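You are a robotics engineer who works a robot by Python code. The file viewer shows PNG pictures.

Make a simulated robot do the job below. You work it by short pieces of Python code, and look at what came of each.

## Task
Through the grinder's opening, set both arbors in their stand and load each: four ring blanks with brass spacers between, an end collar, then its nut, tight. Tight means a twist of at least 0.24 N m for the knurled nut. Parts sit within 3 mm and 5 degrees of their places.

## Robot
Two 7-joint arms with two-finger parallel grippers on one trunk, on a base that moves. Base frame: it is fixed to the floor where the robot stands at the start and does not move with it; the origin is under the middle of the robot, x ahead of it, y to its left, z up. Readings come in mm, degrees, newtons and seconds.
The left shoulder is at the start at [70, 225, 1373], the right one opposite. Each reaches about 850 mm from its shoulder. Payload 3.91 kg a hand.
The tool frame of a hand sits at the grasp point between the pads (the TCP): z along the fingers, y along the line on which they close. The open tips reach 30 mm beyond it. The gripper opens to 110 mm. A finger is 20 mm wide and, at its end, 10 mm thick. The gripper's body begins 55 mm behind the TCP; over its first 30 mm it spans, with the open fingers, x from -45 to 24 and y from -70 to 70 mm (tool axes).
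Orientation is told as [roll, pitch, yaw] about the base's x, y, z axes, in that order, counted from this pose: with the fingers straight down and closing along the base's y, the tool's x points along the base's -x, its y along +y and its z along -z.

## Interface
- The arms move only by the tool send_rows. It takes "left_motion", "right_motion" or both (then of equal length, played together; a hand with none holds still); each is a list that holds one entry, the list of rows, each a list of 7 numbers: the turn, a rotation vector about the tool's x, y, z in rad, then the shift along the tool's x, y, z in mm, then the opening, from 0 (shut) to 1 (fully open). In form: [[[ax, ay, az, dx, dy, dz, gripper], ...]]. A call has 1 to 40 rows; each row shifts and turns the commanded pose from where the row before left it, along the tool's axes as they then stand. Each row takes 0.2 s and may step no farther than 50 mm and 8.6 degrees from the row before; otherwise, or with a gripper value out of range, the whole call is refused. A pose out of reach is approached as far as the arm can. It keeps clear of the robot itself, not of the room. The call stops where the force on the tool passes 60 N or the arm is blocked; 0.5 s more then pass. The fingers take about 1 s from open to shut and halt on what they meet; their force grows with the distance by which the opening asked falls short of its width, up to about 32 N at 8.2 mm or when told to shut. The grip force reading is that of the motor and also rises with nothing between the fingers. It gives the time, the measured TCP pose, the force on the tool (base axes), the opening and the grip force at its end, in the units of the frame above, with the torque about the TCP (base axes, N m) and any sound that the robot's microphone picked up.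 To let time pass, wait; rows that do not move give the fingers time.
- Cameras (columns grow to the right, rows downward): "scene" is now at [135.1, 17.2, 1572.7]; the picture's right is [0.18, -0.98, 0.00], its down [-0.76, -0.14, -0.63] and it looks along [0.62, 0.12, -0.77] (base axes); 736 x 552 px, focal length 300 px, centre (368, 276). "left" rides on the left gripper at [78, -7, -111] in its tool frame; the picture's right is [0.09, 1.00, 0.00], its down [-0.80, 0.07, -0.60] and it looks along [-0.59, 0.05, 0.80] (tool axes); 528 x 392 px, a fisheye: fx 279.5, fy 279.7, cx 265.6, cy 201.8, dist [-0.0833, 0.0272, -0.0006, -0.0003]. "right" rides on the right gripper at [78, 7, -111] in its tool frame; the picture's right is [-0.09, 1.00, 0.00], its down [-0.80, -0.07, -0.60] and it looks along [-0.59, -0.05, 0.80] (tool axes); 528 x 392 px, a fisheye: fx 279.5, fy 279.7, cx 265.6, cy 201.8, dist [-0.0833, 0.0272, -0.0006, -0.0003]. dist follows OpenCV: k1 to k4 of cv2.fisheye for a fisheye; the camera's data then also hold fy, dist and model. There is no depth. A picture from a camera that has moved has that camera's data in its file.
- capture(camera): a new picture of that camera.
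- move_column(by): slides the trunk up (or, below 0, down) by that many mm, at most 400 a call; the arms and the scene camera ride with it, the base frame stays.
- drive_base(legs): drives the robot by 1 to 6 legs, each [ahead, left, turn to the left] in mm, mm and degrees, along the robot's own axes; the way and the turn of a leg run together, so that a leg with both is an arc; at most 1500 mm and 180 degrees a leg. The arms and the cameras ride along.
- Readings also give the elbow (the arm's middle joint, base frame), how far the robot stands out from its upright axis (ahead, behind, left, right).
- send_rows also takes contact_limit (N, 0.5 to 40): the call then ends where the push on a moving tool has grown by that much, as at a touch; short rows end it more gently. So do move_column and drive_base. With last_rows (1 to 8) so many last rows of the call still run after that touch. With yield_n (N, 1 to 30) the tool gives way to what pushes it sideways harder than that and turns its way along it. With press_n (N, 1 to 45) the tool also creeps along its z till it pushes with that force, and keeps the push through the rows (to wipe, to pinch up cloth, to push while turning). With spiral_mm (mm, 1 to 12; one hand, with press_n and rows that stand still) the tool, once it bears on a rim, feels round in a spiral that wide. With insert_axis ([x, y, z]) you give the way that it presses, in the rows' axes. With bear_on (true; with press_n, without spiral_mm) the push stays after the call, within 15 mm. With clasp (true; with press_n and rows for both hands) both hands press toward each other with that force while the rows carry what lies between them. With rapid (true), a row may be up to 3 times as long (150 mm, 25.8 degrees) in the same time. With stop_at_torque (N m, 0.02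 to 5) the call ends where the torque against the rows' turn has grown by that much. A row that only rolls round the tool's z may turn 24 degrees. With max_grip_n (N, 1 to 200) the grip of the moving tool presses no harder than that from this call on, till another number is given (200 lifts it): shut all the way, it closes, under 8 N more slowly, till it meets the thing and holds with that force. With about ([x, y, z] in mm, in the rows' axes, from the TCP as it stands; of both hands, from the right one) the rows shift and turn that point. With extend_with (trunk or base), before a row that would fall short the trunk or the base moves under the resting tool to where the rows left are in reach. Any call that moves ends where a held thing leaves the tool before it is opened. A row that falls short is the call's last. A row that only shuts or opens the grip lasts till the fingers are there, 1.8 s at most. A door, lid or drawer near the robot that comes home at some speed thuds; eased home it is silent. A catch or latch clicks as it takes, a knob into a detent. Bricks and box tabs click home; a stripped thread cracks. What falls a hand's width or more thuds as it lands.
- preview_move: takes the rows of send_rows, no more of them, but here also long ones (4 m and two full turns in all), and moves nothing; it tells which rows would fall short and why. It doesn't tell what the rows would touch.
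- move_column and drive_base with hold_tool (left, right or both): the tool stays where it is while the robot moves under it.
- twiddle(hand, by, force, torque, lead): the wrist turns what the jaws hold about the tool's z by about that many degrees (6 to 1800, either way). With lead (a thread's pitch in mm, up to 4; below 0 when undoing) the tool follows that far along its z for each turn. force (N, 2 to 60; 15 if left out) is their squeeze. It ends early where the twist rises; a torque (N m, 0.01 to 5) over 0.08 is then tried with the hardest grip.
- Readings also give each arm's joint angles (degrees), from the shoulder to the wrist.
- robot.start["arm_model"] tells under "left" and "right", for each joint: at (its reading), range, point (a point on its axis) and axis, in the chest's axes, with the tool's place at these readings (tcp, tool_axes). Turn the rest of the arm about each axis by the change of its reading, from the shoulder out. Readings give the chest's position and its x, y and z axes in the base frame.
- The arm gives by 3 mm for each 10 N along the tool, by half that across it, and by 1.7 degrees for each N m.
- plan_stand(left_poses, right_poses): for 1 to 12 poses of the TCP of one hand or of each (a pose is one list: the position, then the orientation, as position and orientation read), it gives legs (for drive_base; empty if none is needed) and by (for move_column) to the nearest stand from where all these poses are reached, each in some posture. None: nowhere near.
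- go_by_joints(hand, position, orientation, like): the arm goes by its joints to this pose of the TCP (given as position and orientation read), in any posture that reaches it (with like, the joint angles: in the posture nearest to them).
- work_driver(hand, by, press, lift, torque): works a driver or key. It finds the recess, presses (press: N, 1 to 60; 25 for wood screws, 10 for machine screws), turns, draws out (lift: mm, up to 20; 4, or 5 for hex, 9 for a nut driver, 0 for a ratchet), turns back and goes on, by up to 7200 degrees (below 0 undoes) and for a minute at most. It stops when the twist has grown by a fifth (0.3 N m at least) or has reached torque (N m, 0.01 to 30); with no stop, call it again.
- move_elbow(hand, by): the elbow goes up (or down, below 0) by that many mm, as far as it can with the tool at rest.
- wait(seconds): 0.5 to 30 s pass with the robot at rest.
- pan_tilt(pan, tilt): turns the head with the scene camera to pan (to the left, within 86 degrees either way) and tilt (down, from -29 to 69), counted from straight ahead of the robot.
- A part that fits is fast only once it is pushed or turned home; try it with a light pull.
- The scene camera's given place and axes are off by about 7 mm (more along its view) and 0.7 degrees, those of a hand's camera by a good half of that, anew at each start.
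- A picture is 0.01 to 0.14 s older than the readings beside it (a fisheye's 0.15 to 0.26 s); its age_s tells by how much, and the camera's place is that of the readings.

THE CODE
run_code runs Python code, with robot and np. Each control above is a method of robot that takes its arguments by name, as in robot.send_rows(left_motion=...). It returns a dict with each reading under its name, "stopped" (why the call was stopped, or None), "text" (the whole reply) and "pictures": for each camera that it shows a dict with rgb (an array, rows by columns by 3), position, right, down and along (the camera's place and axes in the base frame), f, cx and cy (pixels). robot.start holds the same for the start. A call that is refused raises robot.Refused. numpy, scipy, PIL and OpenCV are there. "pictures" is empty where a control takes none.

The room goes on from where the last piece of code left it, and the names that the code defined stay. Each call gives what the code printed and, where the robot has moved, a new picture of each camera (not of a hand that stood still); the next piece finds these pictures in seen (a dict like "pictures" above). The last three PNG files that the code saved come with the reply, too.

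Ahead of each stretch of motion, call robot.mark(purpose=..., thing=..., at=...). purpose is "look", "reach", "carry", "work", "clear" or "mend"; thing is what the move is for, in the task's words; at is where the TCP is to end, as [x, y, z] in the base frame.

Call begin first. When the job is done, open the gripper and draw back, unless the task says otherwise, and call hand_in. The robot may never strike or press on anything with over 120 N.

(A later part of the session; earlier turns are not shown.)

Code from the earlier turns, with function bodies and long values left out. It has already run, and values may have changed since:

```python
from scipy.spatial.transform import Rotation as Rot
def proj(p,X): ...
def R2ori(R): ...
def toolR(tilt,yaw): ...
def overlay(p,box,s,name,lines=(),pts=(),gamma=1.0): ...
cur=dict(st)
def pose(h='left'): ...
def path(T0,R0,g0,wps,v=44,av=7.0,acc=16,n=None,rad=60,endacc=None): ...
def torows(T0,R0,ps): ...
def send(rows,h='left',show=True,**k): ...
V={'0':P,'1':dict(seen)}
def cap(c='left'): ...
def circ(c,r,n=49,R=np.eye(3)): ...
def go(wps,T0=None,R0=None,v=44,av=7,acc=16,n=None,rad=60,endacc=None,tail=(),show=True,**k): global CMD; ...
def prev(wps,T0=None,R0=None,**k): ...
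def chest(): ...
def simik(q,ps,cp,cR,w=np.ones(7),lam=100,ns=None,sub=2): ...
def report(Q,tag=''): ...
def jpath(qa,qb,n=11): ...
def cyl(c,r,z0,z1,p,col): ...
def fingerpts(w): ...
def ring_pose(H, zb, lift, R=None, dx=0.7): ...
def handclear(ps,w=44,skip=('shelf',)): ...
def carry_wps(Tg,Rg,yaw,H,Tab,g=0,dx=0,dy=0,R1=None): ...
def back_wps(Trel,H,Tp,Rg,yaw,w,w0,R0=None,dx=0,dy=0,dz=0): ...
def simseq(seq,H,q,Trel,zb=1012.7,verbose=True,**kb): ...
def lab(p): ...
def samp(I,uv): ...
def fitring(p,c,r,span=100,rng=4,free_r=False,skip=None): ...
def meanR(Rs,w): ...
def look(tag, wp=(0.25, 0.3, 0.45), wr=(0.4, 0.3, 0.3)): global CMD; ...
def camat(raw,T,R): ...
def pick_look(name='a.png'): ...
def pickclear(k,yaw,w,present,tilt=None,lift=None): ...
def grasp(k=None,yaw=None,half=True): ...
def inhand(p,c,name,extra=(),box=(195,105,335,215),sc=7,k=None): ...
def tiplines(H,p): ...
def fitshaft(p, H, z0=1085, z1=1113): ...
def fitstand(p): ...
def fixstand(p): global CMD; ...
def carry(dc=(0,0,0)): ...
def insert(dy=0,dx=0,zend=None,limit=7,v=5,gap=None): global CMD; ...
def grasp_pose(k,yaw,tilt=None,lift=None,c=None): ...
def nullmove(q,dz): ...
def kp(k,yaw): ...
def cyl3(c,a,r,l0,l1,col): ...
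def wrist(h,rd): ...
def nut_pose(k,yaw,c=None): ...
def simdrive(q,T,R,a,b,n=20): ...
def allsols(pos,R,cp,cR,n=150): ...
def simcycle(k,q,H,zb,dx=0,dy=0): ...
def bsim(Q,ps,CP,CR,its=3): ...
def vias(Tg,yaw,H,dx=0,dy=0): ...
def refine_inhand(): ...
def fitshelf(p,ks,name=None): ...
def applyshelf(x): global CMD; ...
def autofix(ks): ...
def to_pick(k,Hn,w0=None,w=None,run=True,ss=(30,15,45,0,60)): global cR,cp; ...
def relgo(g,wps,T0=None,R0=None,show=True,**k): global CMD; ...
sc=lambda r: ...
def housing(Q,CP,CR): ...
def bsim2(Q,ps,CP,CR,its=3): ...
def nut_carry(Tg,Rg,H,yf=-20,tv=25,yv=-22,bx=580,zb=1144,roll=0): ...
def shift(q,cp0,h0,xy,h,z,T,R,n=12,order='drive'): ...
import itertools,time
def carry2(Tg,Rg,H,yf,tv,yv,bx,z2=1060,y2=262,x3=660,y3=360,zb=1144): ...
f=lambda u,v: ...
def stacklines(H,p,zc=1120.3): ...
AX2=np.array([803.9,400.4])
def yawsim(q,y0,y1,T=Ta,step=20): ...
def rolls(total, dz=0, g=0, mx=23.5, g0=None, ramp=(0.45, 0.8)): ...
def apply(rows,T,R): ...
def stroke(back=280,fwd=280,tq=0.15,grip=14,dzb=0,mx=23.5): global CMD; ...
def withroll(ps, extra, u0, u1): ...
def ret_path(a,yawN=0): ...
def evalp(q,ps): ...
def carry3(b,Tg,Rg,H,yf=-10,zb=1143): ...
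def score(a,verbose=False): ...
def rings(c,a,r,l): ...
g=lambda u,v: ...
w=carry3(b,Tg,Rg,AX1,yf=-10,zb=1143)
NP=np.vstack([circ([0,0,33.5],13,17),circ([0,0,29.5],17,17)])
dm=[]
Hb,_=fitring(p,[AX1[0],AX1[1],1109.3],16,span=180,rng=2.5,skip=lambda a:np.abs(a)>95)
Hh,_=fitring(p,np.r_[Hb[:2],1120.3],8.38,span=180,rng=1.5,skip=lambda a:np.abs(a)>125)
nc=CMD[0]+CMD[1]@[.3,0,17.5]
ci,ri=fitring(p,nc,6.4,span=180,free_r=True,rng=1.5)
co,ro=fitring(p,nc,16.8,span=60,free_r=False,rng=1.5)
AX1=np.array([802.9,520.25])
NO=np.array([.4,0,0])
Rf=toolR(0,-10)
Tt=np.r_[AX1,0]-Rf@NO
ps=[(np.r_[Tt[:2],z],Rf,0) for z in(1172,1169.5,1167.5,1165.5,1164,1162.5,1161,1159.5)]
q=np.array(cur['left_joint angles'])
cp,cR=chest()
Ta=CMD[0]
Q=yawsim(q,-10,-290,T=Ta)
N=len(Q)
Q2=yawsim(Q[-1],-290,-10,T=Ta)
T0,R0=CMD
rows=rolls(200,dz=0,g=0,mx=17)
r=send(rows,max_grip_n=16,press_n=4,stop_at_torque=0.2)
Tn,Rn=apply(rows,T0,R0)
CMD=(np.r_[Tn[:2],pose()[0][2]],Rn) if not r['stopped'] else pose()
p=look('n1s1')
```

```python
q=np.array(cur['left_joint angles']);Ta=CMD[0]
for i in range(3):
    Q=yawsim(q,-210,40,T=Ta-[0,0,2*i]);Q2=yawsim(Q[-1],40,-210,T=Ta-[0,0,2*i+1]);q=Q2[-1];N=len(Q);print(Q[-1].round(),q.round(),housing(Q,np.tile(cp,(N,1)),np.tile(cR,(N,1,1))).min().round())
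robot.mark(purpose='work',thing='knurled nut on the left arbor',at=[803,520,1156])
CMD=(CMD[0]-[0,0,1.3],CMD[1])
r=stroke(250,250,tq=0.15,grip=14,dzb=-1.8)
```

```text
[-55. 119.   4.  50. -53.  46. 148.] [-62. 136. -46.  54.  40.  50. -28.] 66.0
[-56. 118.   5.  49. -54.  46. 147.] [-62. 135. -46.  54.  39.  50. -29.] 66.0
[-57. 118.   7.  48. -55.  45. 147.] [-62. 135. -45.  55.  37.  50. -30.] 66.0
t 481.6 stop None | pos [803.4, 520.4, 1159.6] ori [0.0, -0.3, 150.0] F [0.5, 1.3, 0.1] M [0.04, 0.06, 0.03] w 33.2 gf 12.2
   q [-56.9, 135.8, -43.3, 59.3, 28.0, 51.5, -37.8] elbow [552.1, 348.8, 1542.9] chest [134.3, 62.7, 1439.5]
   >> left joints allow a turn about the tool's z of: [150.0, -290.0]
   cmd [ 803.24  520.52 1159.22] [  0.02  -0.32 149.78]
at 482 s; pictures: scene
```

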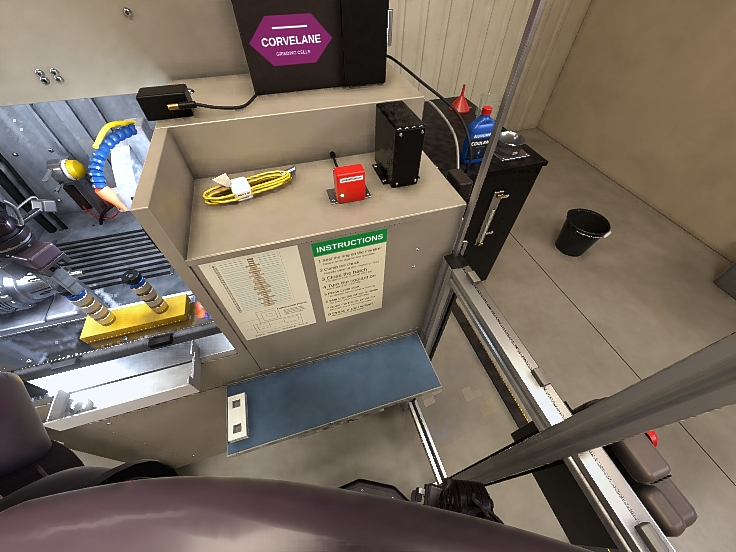

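```python
robot.mark(purpose='work',thing='knurled nut on the left arbor',at=[803,520,1155])
for i in range(4):
    r=stroke(250,250,tq=0.15,grip=14)
    if r['stopped'] or np.linalg.norm(r['left_force'])>7 or abs(r['left_ft_torque'][2])>.12: break
print(i)
raw=cap();p=camat(raw,*CMD)
overlay(p,(220,100,315,210),8,'a.png',[],gamma=.6)
```

```text
t 489.9 stop None | pos [803.0, 520.1, 1158.7] ori [0.0, -0.1, 150.0] F [-0.5, 0.3, -0.3] M [0.08, -0.11, 0.0] w 33.2 gf 12.4
   q [-55.6, 135.3, -42.1, 60.1, 24.5, 51.8, -40.7] elbow [549.7, 349.9, 1542.8] chest [135.2, 64.2, 1438.5]
   >> left joints allow a turn about the tool's z of: [150.0, -290.0]
   cmd [ 803.23  520.52 1158.  ] [  0.02  -0.32 149.78]
t 497.5 stop None | pos [801.4, 518.6, 1158.1] ori [-0.2, -0.2, 149.7] F [1.1, 1.3, -0.5] M [0.06, -0.09, 0.01] w 33.1 gf 11.1
   q [-56.3, 135.9, -43.2, 60.3, 26.6, 51.0, -39.3] elbow [552.1, 345.5, 1540.4] chest [136.0, 62.9, 1438.4]
   >> left joints allow a turn about the tool's z of: [150.0, -290.0]
   cmd [ 803.23  520.53 1156.79] [  0.02  -0.32 149.78]
t 504.8 stop None | pos [802.3, 518.9, 1157.7] ori [-0.1, -0.5, 149.6] F [0.4, 0.0, -0.1] M [-0.01, -0.03, 0.01] w 33.3 gf 11.0
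   q [-56.7, 135.5, -42.4, 59.8, 25.9, 51.3, -39.8] elbow [550.3, 348.6, 1542.1] chest [135.4, 63.6, 1441.6]
   >> left joints allow a turn about the tool's z of: [150.0, -290.0]
   cmd [ 803.22  520.53 1155.57] [  0.02  -0.32 149.78]
t 512.1 stop stopped in row 28 (left hand): the torque grew by the amount asked; the commanded pose is now the measured one | pos [802.7, 519.2, 1156.4] ori [-0.5, -0.5, 175.8] F [0.5, 0.6, 0.5] M [-0.05, -0.03, -0.1] w 33.0 gf 11.5
   q [-53.4, 133.8, -37.5, 61.2, 13.1, 52.7, -23.5] elbow [547.4, 356.3, 1544.7] chest [134.9, 63.9, 1441.2]
   >> left joints allow a turn about the tool's z of: [170.0, -260.0]
   >> stopped in row 28 (left hand): the torque grew by the amount asked; the commanded pose is now the measured one
   cmd [ 802.7  519.2 1156.4] [ -0.5  -0.5 175.8]
3
at 512 s; pictures: scene, left, a.png
```

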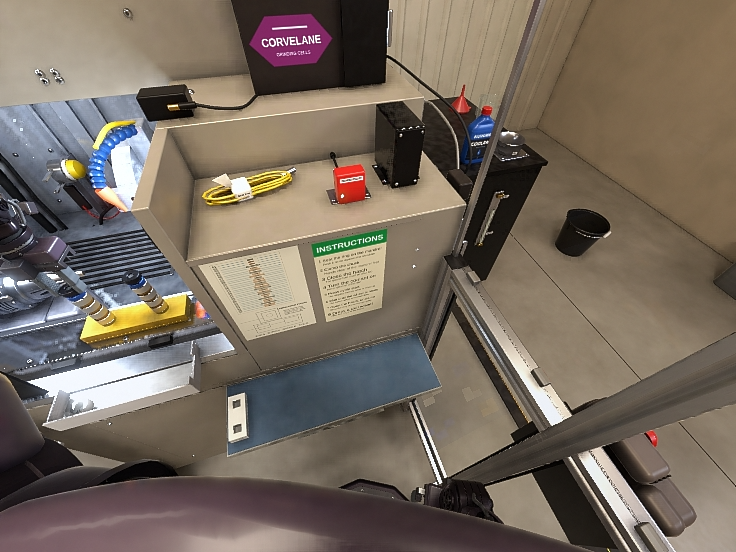

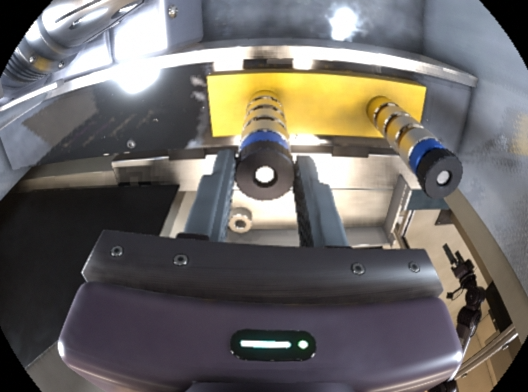

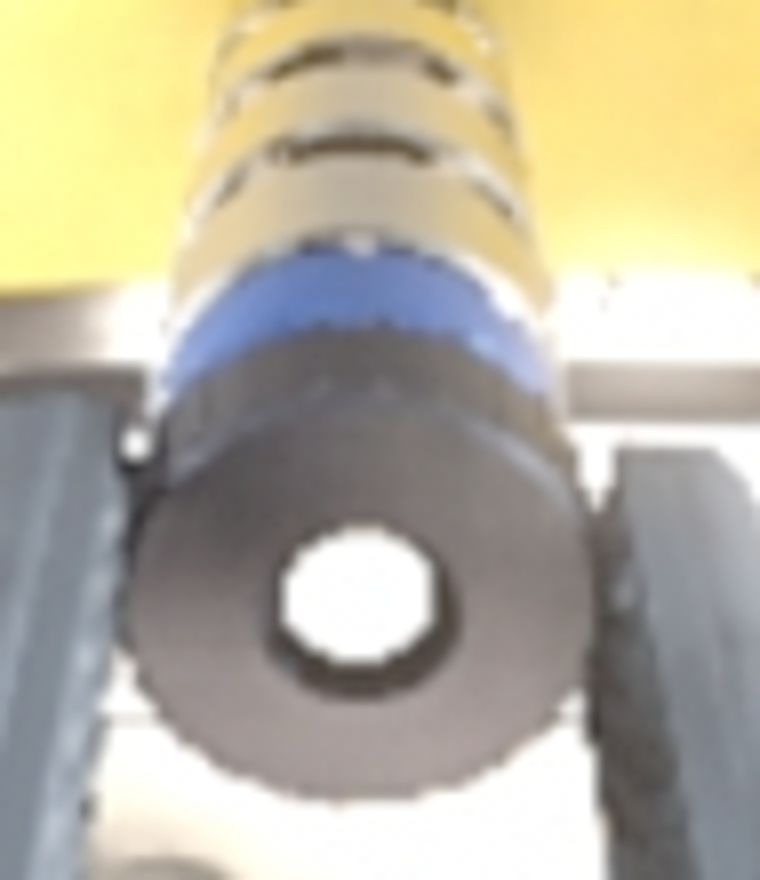

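```python
robot.mark(purpose='work',thing='knurled nut on the left arbor',at=[803,519,1156])
T0,R0=CMD
rows=[[0,0,0,0,0,0,0]]+[[0,0,float(np.radians(3)),0,0,0.01,0]]*12
r=send(rows,max_grip_n=200,stop_at_torque=0.6)
CMD=apply(rows,T0,R0) if not r['stopped'] else pose();print('   cmd',CMD[0],R2ori(CMD[1]))
```

```text
t 517.2 stop None | pos [802.7, 519.2, 1156.4] ori [-0.2, -0.7, 140.1] F [0.0, 1.7, 1.5] M [-0.02, 0.04, 0.21] w 32.9 gf 31.1
   q [-57.5, 135.7, -42.8, 59.3, 27.1, 51.1, -48.1] elbow [550.6, 347.5, 1538.6] chest [135.2, 63.1, 1440.6]
   >> left joints allow a turn about the tool's z of: [140.0, -300.0]
   cmd [ 802.7   519.2  1156.28] [ -0.11  -0.7  139.8 ]
at 517 s; pictures: scene, left
```

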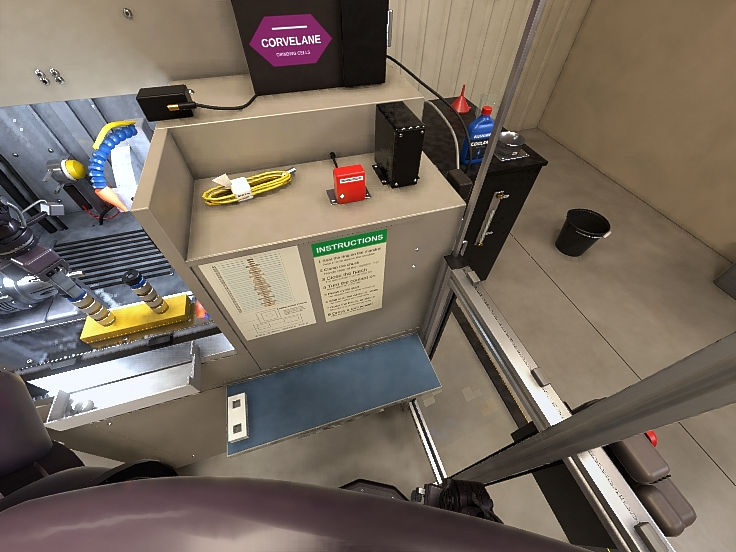

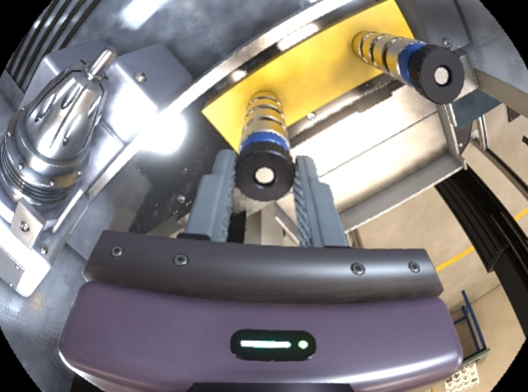

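```python
robot.mark(purpose='work',thing='knurled nut on the left arbor',at=[803,519,1156])
T0,R0=CMD
rows=[[0,0,float(np.radians(3)),0,0,0.015,0]]*17
print(robot.preview_move(left_motion=[rows])['text'])
r=send(rows,stop_at_torque=0.4)
CMD=apply(rows,T0,R0) if not r['stopped'] else pose();print('   cmd',CMD[0],R2ori(CMD[1]))
```

```text
every row is in reach
t 521.7 stop None | pos [802.5, 518.9, 1156.7] ori [0.2, -0.6, 89.6] F [2.0, 1.2, 0.2] M [0.0, -0.1, 0.33] w 32.9 gf 31.1
   q [-57.1, 136.0, -42.8, 60.0, 26.4, 50.8, -99.2] elbow [552.1, 345.6, 1542.7] chest [135.4, 63.3, 1440.6]
   >> left joints allow a turn about the tool's z of: [90.0, -350.0]
   cmd [ 802.7   519.2  1156.03] [ 0.47 -0.53 88.8 ]
at 522 s; pictures: scene, left
```

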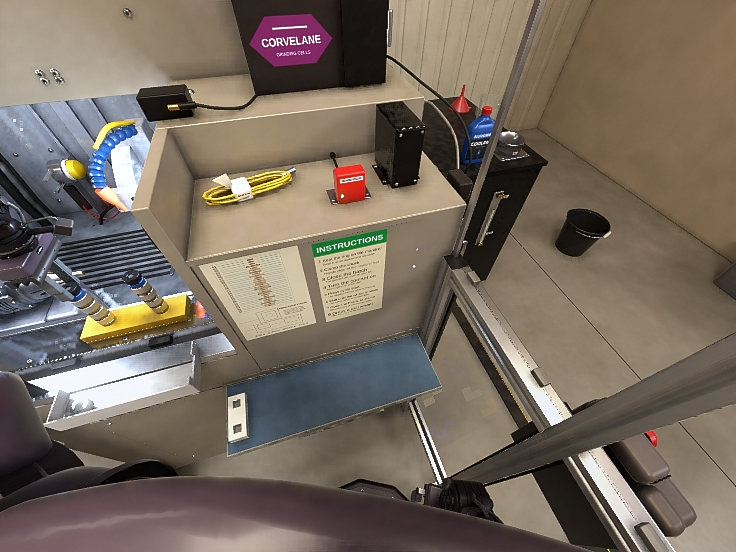

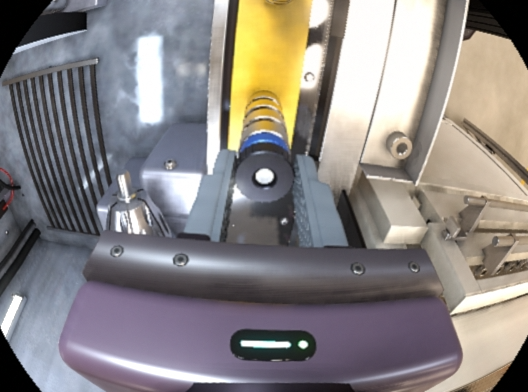

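```python
cp,cR=chest();q=np.array(cur['left_joint angles']);T0,R0=CMD
for end,Re in [([540,430,1190],toolR(0,89)),([530,420,1170],Rot.from_euler('y',-12,degrees=True).as_matrix()@toolR(0,89))]:
    w=[(T0+[-1,0,43],toolR(0,89),50,14),(end,Re,70)]
    ps=path(T0,R0,50,w,v=40,endacc=10);Q,mg,err,cl=evalp(q,ps);print('mg %.0f err %.1f'%(mg,err),cl.min().round(),Q[-1].round(),handclear(ps[3:],70),len(ps));report(Q)
    print(robot.preview_move(left_motion=[torows(T0,R0,[(T0,R0,50)]+ps)])['text'])
overlay(V['n1s1']['left'],(340,35,480,140),8,'a.png',[],gamma=.7)
```

```text
mg 0 err 49.0 77.0 [   3.  147.  -61.  130.  -19.   23. -136.] (30, 'stack1', [744.0, 500.0, 1197.0]) 12
 end [   3.  147.  -61.  130.  -19.   23. -136.] min margin 0 j2 max j2 147 clear 113 elbow [ 371.  394. 1683.]
every row is in reach
mg 0 err 39.8 77.0 [   3.  147.  -71.  137.   -4.    7. -139.] (28, 'stack1', [740.0, 497.0, 1192.0]) 12
 end [   3.  147.  -71.  137.   -4.    7. -139.] min margin 0 j2 max j2 147 clear 113 elbow [ 368.  397. 1682.]
every row is in reach
at 522 s; pictures: scene, a.png
```

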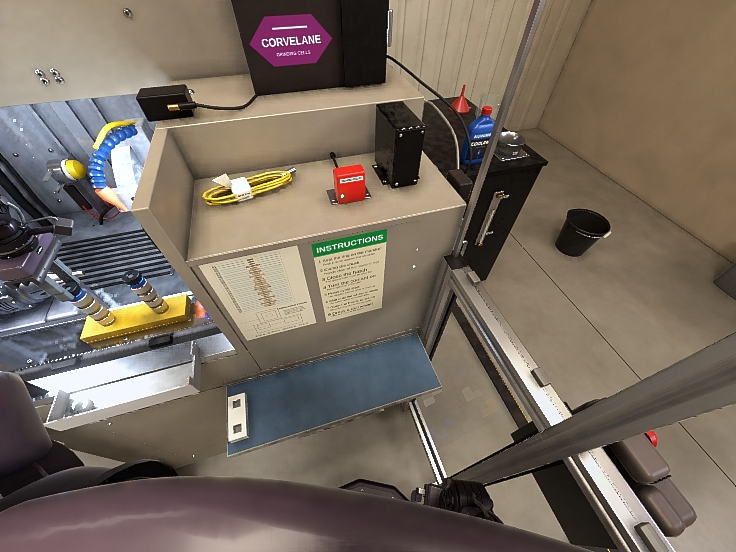

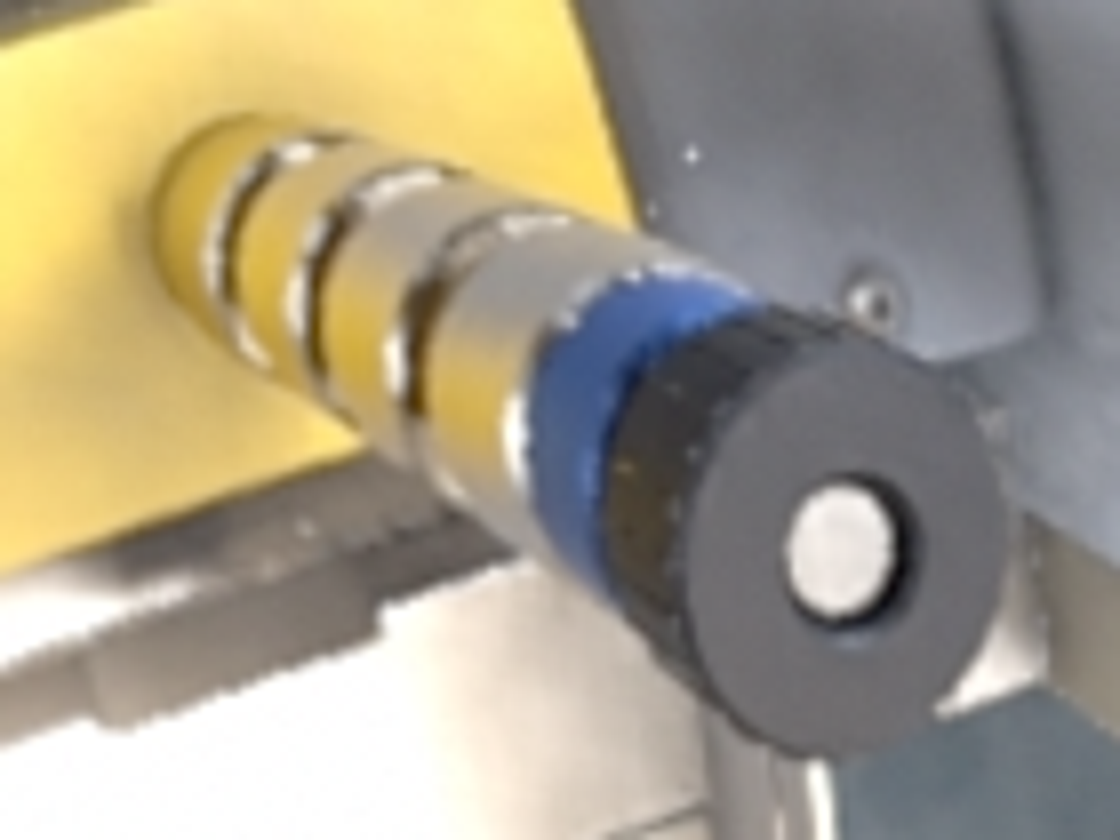

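```python
y0=R2ori(R0)[2]-360;out=[]
for end,tl,(u0,u1),yn in itertools.product(([540,400,1110],[550,420,1140],[560,380,1120]),(25,38),((.05,.9),(.1,1.0)),(0,-20)):
    w=[(T0+[-1,0,43],toolR(0,yn),50,14),([690,450,1180],toolR(tl*.55,yn),60,80),(end,toolR(tl,yn),70)]
    ps=withroll(path(T0,toolR(0,yn),50,w,v=30,n=18,endacc=10),yn-y0,u0,u1);Q,mg,err,cl=evalp(q,ps);hc=handclear(ps[4:],70)
    A=np.array(torows(T0,R0,ps));out.append((mg,err,cl.min(),hc,end,tl,u0,u1,yn,Q[-1].round(),np.degrees(np.linalg.norm(A[:,:3],axis=1)).max().round(),ps))
out.sort(key=lambda x:-min(x[0],x[3][0]-20))
for o in out[:8]: print('%.0f %.1f %.0f'%o[:3],*o[3:-1])
```

```text
8 0.0 74 (27, 'stack1', [765.0, 496.0, 1193.0]) [550, 420, 1140] 25 0.05 0.9 0 [ 36. 138. -89. 136. -13.  -9. 114.] 22.0
7 0.0 76 (27, 'stack1', [744.0, 484.0, 1189.0]) [560, 380, 1120] 38 0.1 1.0 -20 [  33.  131. -103.  134.   15.   -6.   86.] 20.0
7 0.0 75 (27, 'stack1', [759.0, 493.0, 1192.0]) [540, 400, 1110] 25 0.05 0.9 0 [ 31. 132. -92. 137.  -7. -16. 114.] 22.0
7 0.0 76 (27, 'stack1', [760.0, 493.0, 1192.0]) [540, 400, 1110] 38 0.1 1.0 -20 [  34.  131. -110.  132.   19.   -2.   82.] 20.0
6 0.0 75 (27, 'stack1', [762.0, 495.0, 1192.0]) [560, 380, 1120] 25 0.05 0.9 0 [ 30. 130. -84. 138. -14. -18. 120.] 22.0
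8 0.0 75 (26, 'stack1', [759.0, 493.0, 1192.0]) [540, 400, 1110] 25 0.05 0.9 -20 [ 32. 133. -94. 133.  -4.  -3.  93.] 21.0
9 0.0 75 (26, 'stack1', [760.0, 493.0, 1192.0]) [540, 400, 1110] 38 0.05 0.9 -20 [  39.  133. -112.  133.   16.   -2.   81.] 21.0
8 0.0 74 (26, 'stack1', [765.0, 496.0, 1193.0]) [550, 420, 1140] 25 0.05 0.9 -20 [ 36. 139. -92. 132. -10.   3.  94.] 21.0
at 522 s; pictures: none, as the robot has not moved
```

```python
o=[x for x in out if x[4]==[540,400,1110] and x[5]==25 and x[6]==.05 and x[8]==0][0];ps=o[-1]
Q,mg,err,cl=evalp(q,ps);report(Q);print(np.round([x[0]-T0 for x in ps[:4]]),handclear(ps,70,skip=('shelf','stack1')))
rows=torows(T0,R0,[(T0,R0,50)]+ps)
assert 'every row' in robot.preview_move(left_motion=[rows])['text']
robot.mark(purpose='clear',thing='left arbor and the grinder opening',at=[540,400,1110])
r=send(rows,rapid=True);CMD=(ps[-1][0],ps[-1][1]) if not r['stopped'] else pose()
p=look('final');uv=proj(p,np.array([[803,460,1070.]]))[0];print(uv)
sp=robot.capture(camera='scene')['pictures']['scene']
overlay(sp,(45,255,205,350),7,'b.png',[],gamma=.8)
u,v=int(uv[0]),int(uv[1]);overlay(p,(max(0,u-110),max(0,v-90),u+110,v+90),5,'a.png',[],gamma=.8)
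```

```text
end [ 31. 132. -92. 137.  -7. -16. 114.] min margin 7 j4 max j2 140 clear 113 elbow [ 313.  488. 1599.]
[[ -0.   0.   5.]
 [ -0.   0.  20.]
 [ -5.  -3.  40.]
 [-24. -14.  39.]] (49, 'stack', [721.0, 470.0, 1184.0])
t 527.1 stop None | pos [539.6, 398.7, 1110.0] ori [-0.1, -25.1, 0.3] F [-0.3, 0.4, 0.5] M [-0.02, 0.01, 0.0] w 68.8 gf 0.0
   q [33.8, 132.0, -93.8, 137.2, -7.9, -16.5, 112.8] elbow [305.1, 490.0, 1598.1] chest [132.0, 64.2, 1441.1]
   >> left joints allow a turn about the tool's z of: [300.0, -60.0]
   look final read-cmd [-0.4 -1.3  0. ] pic-cmd [-0.17  1.04 -0.18]
[292.78 263.47]
at 527 s; pictures: scene, left, b.png, a.png
```

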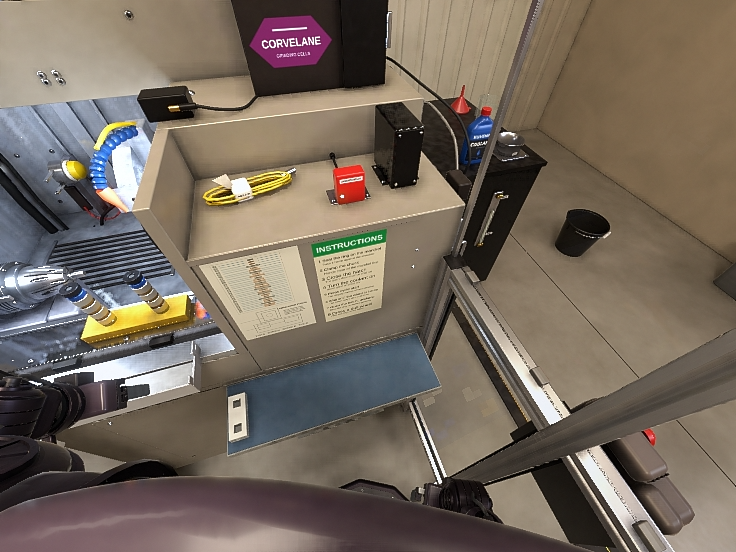

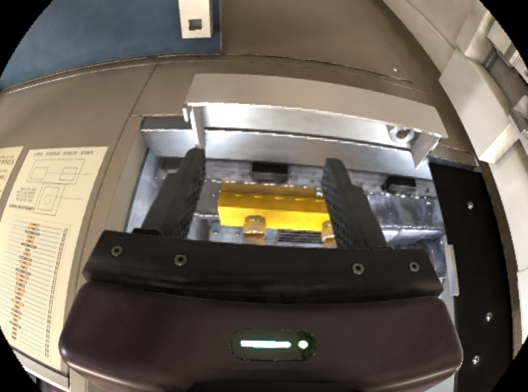

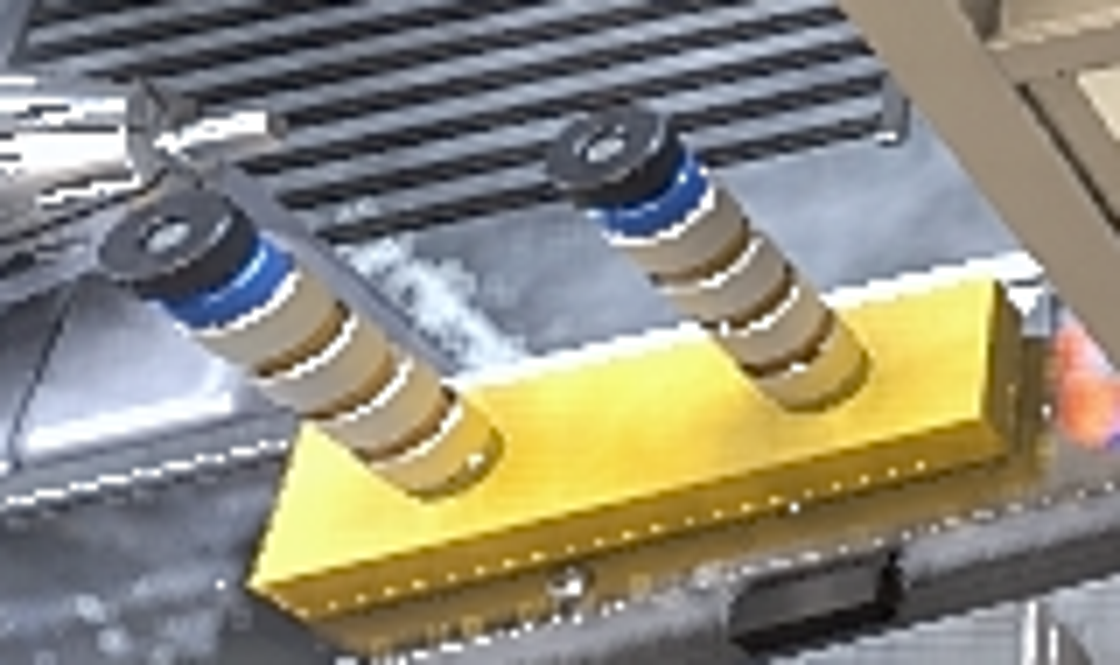

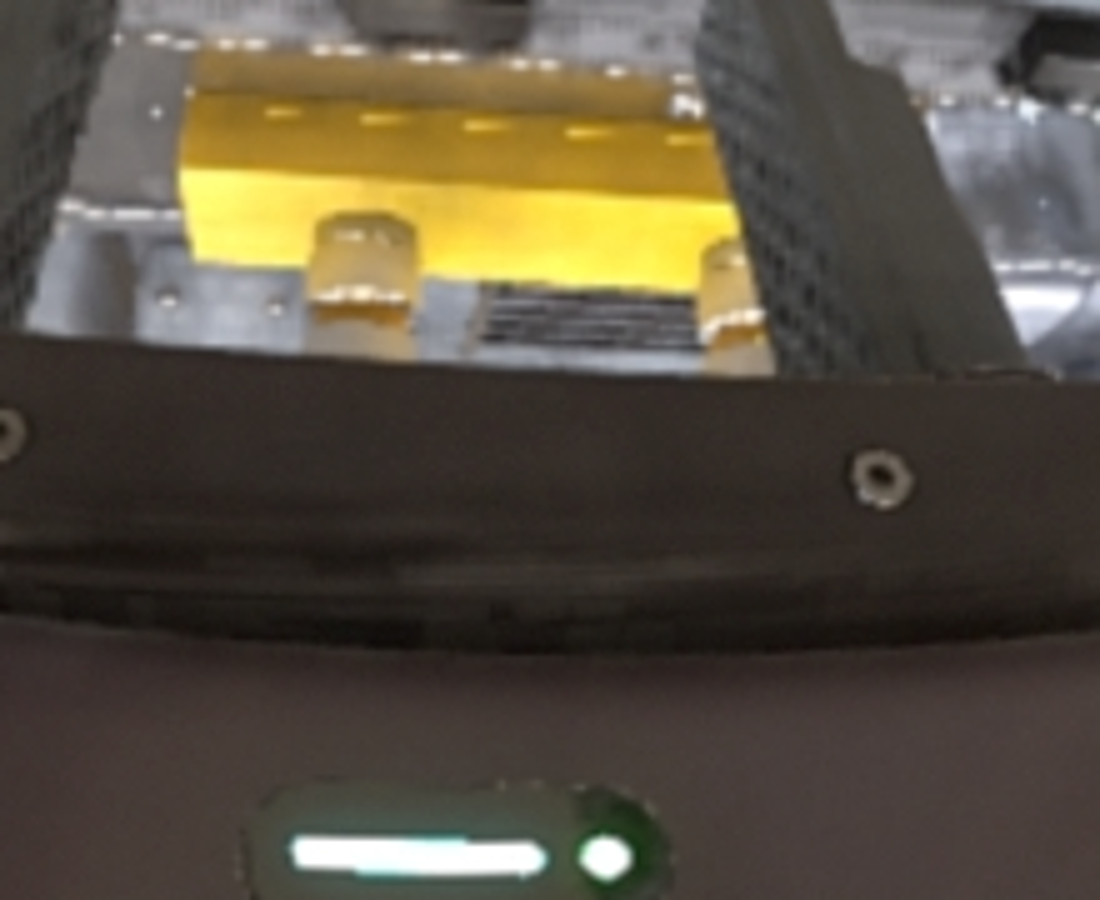

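Request:
hand_in()

```text
Handed in.
```

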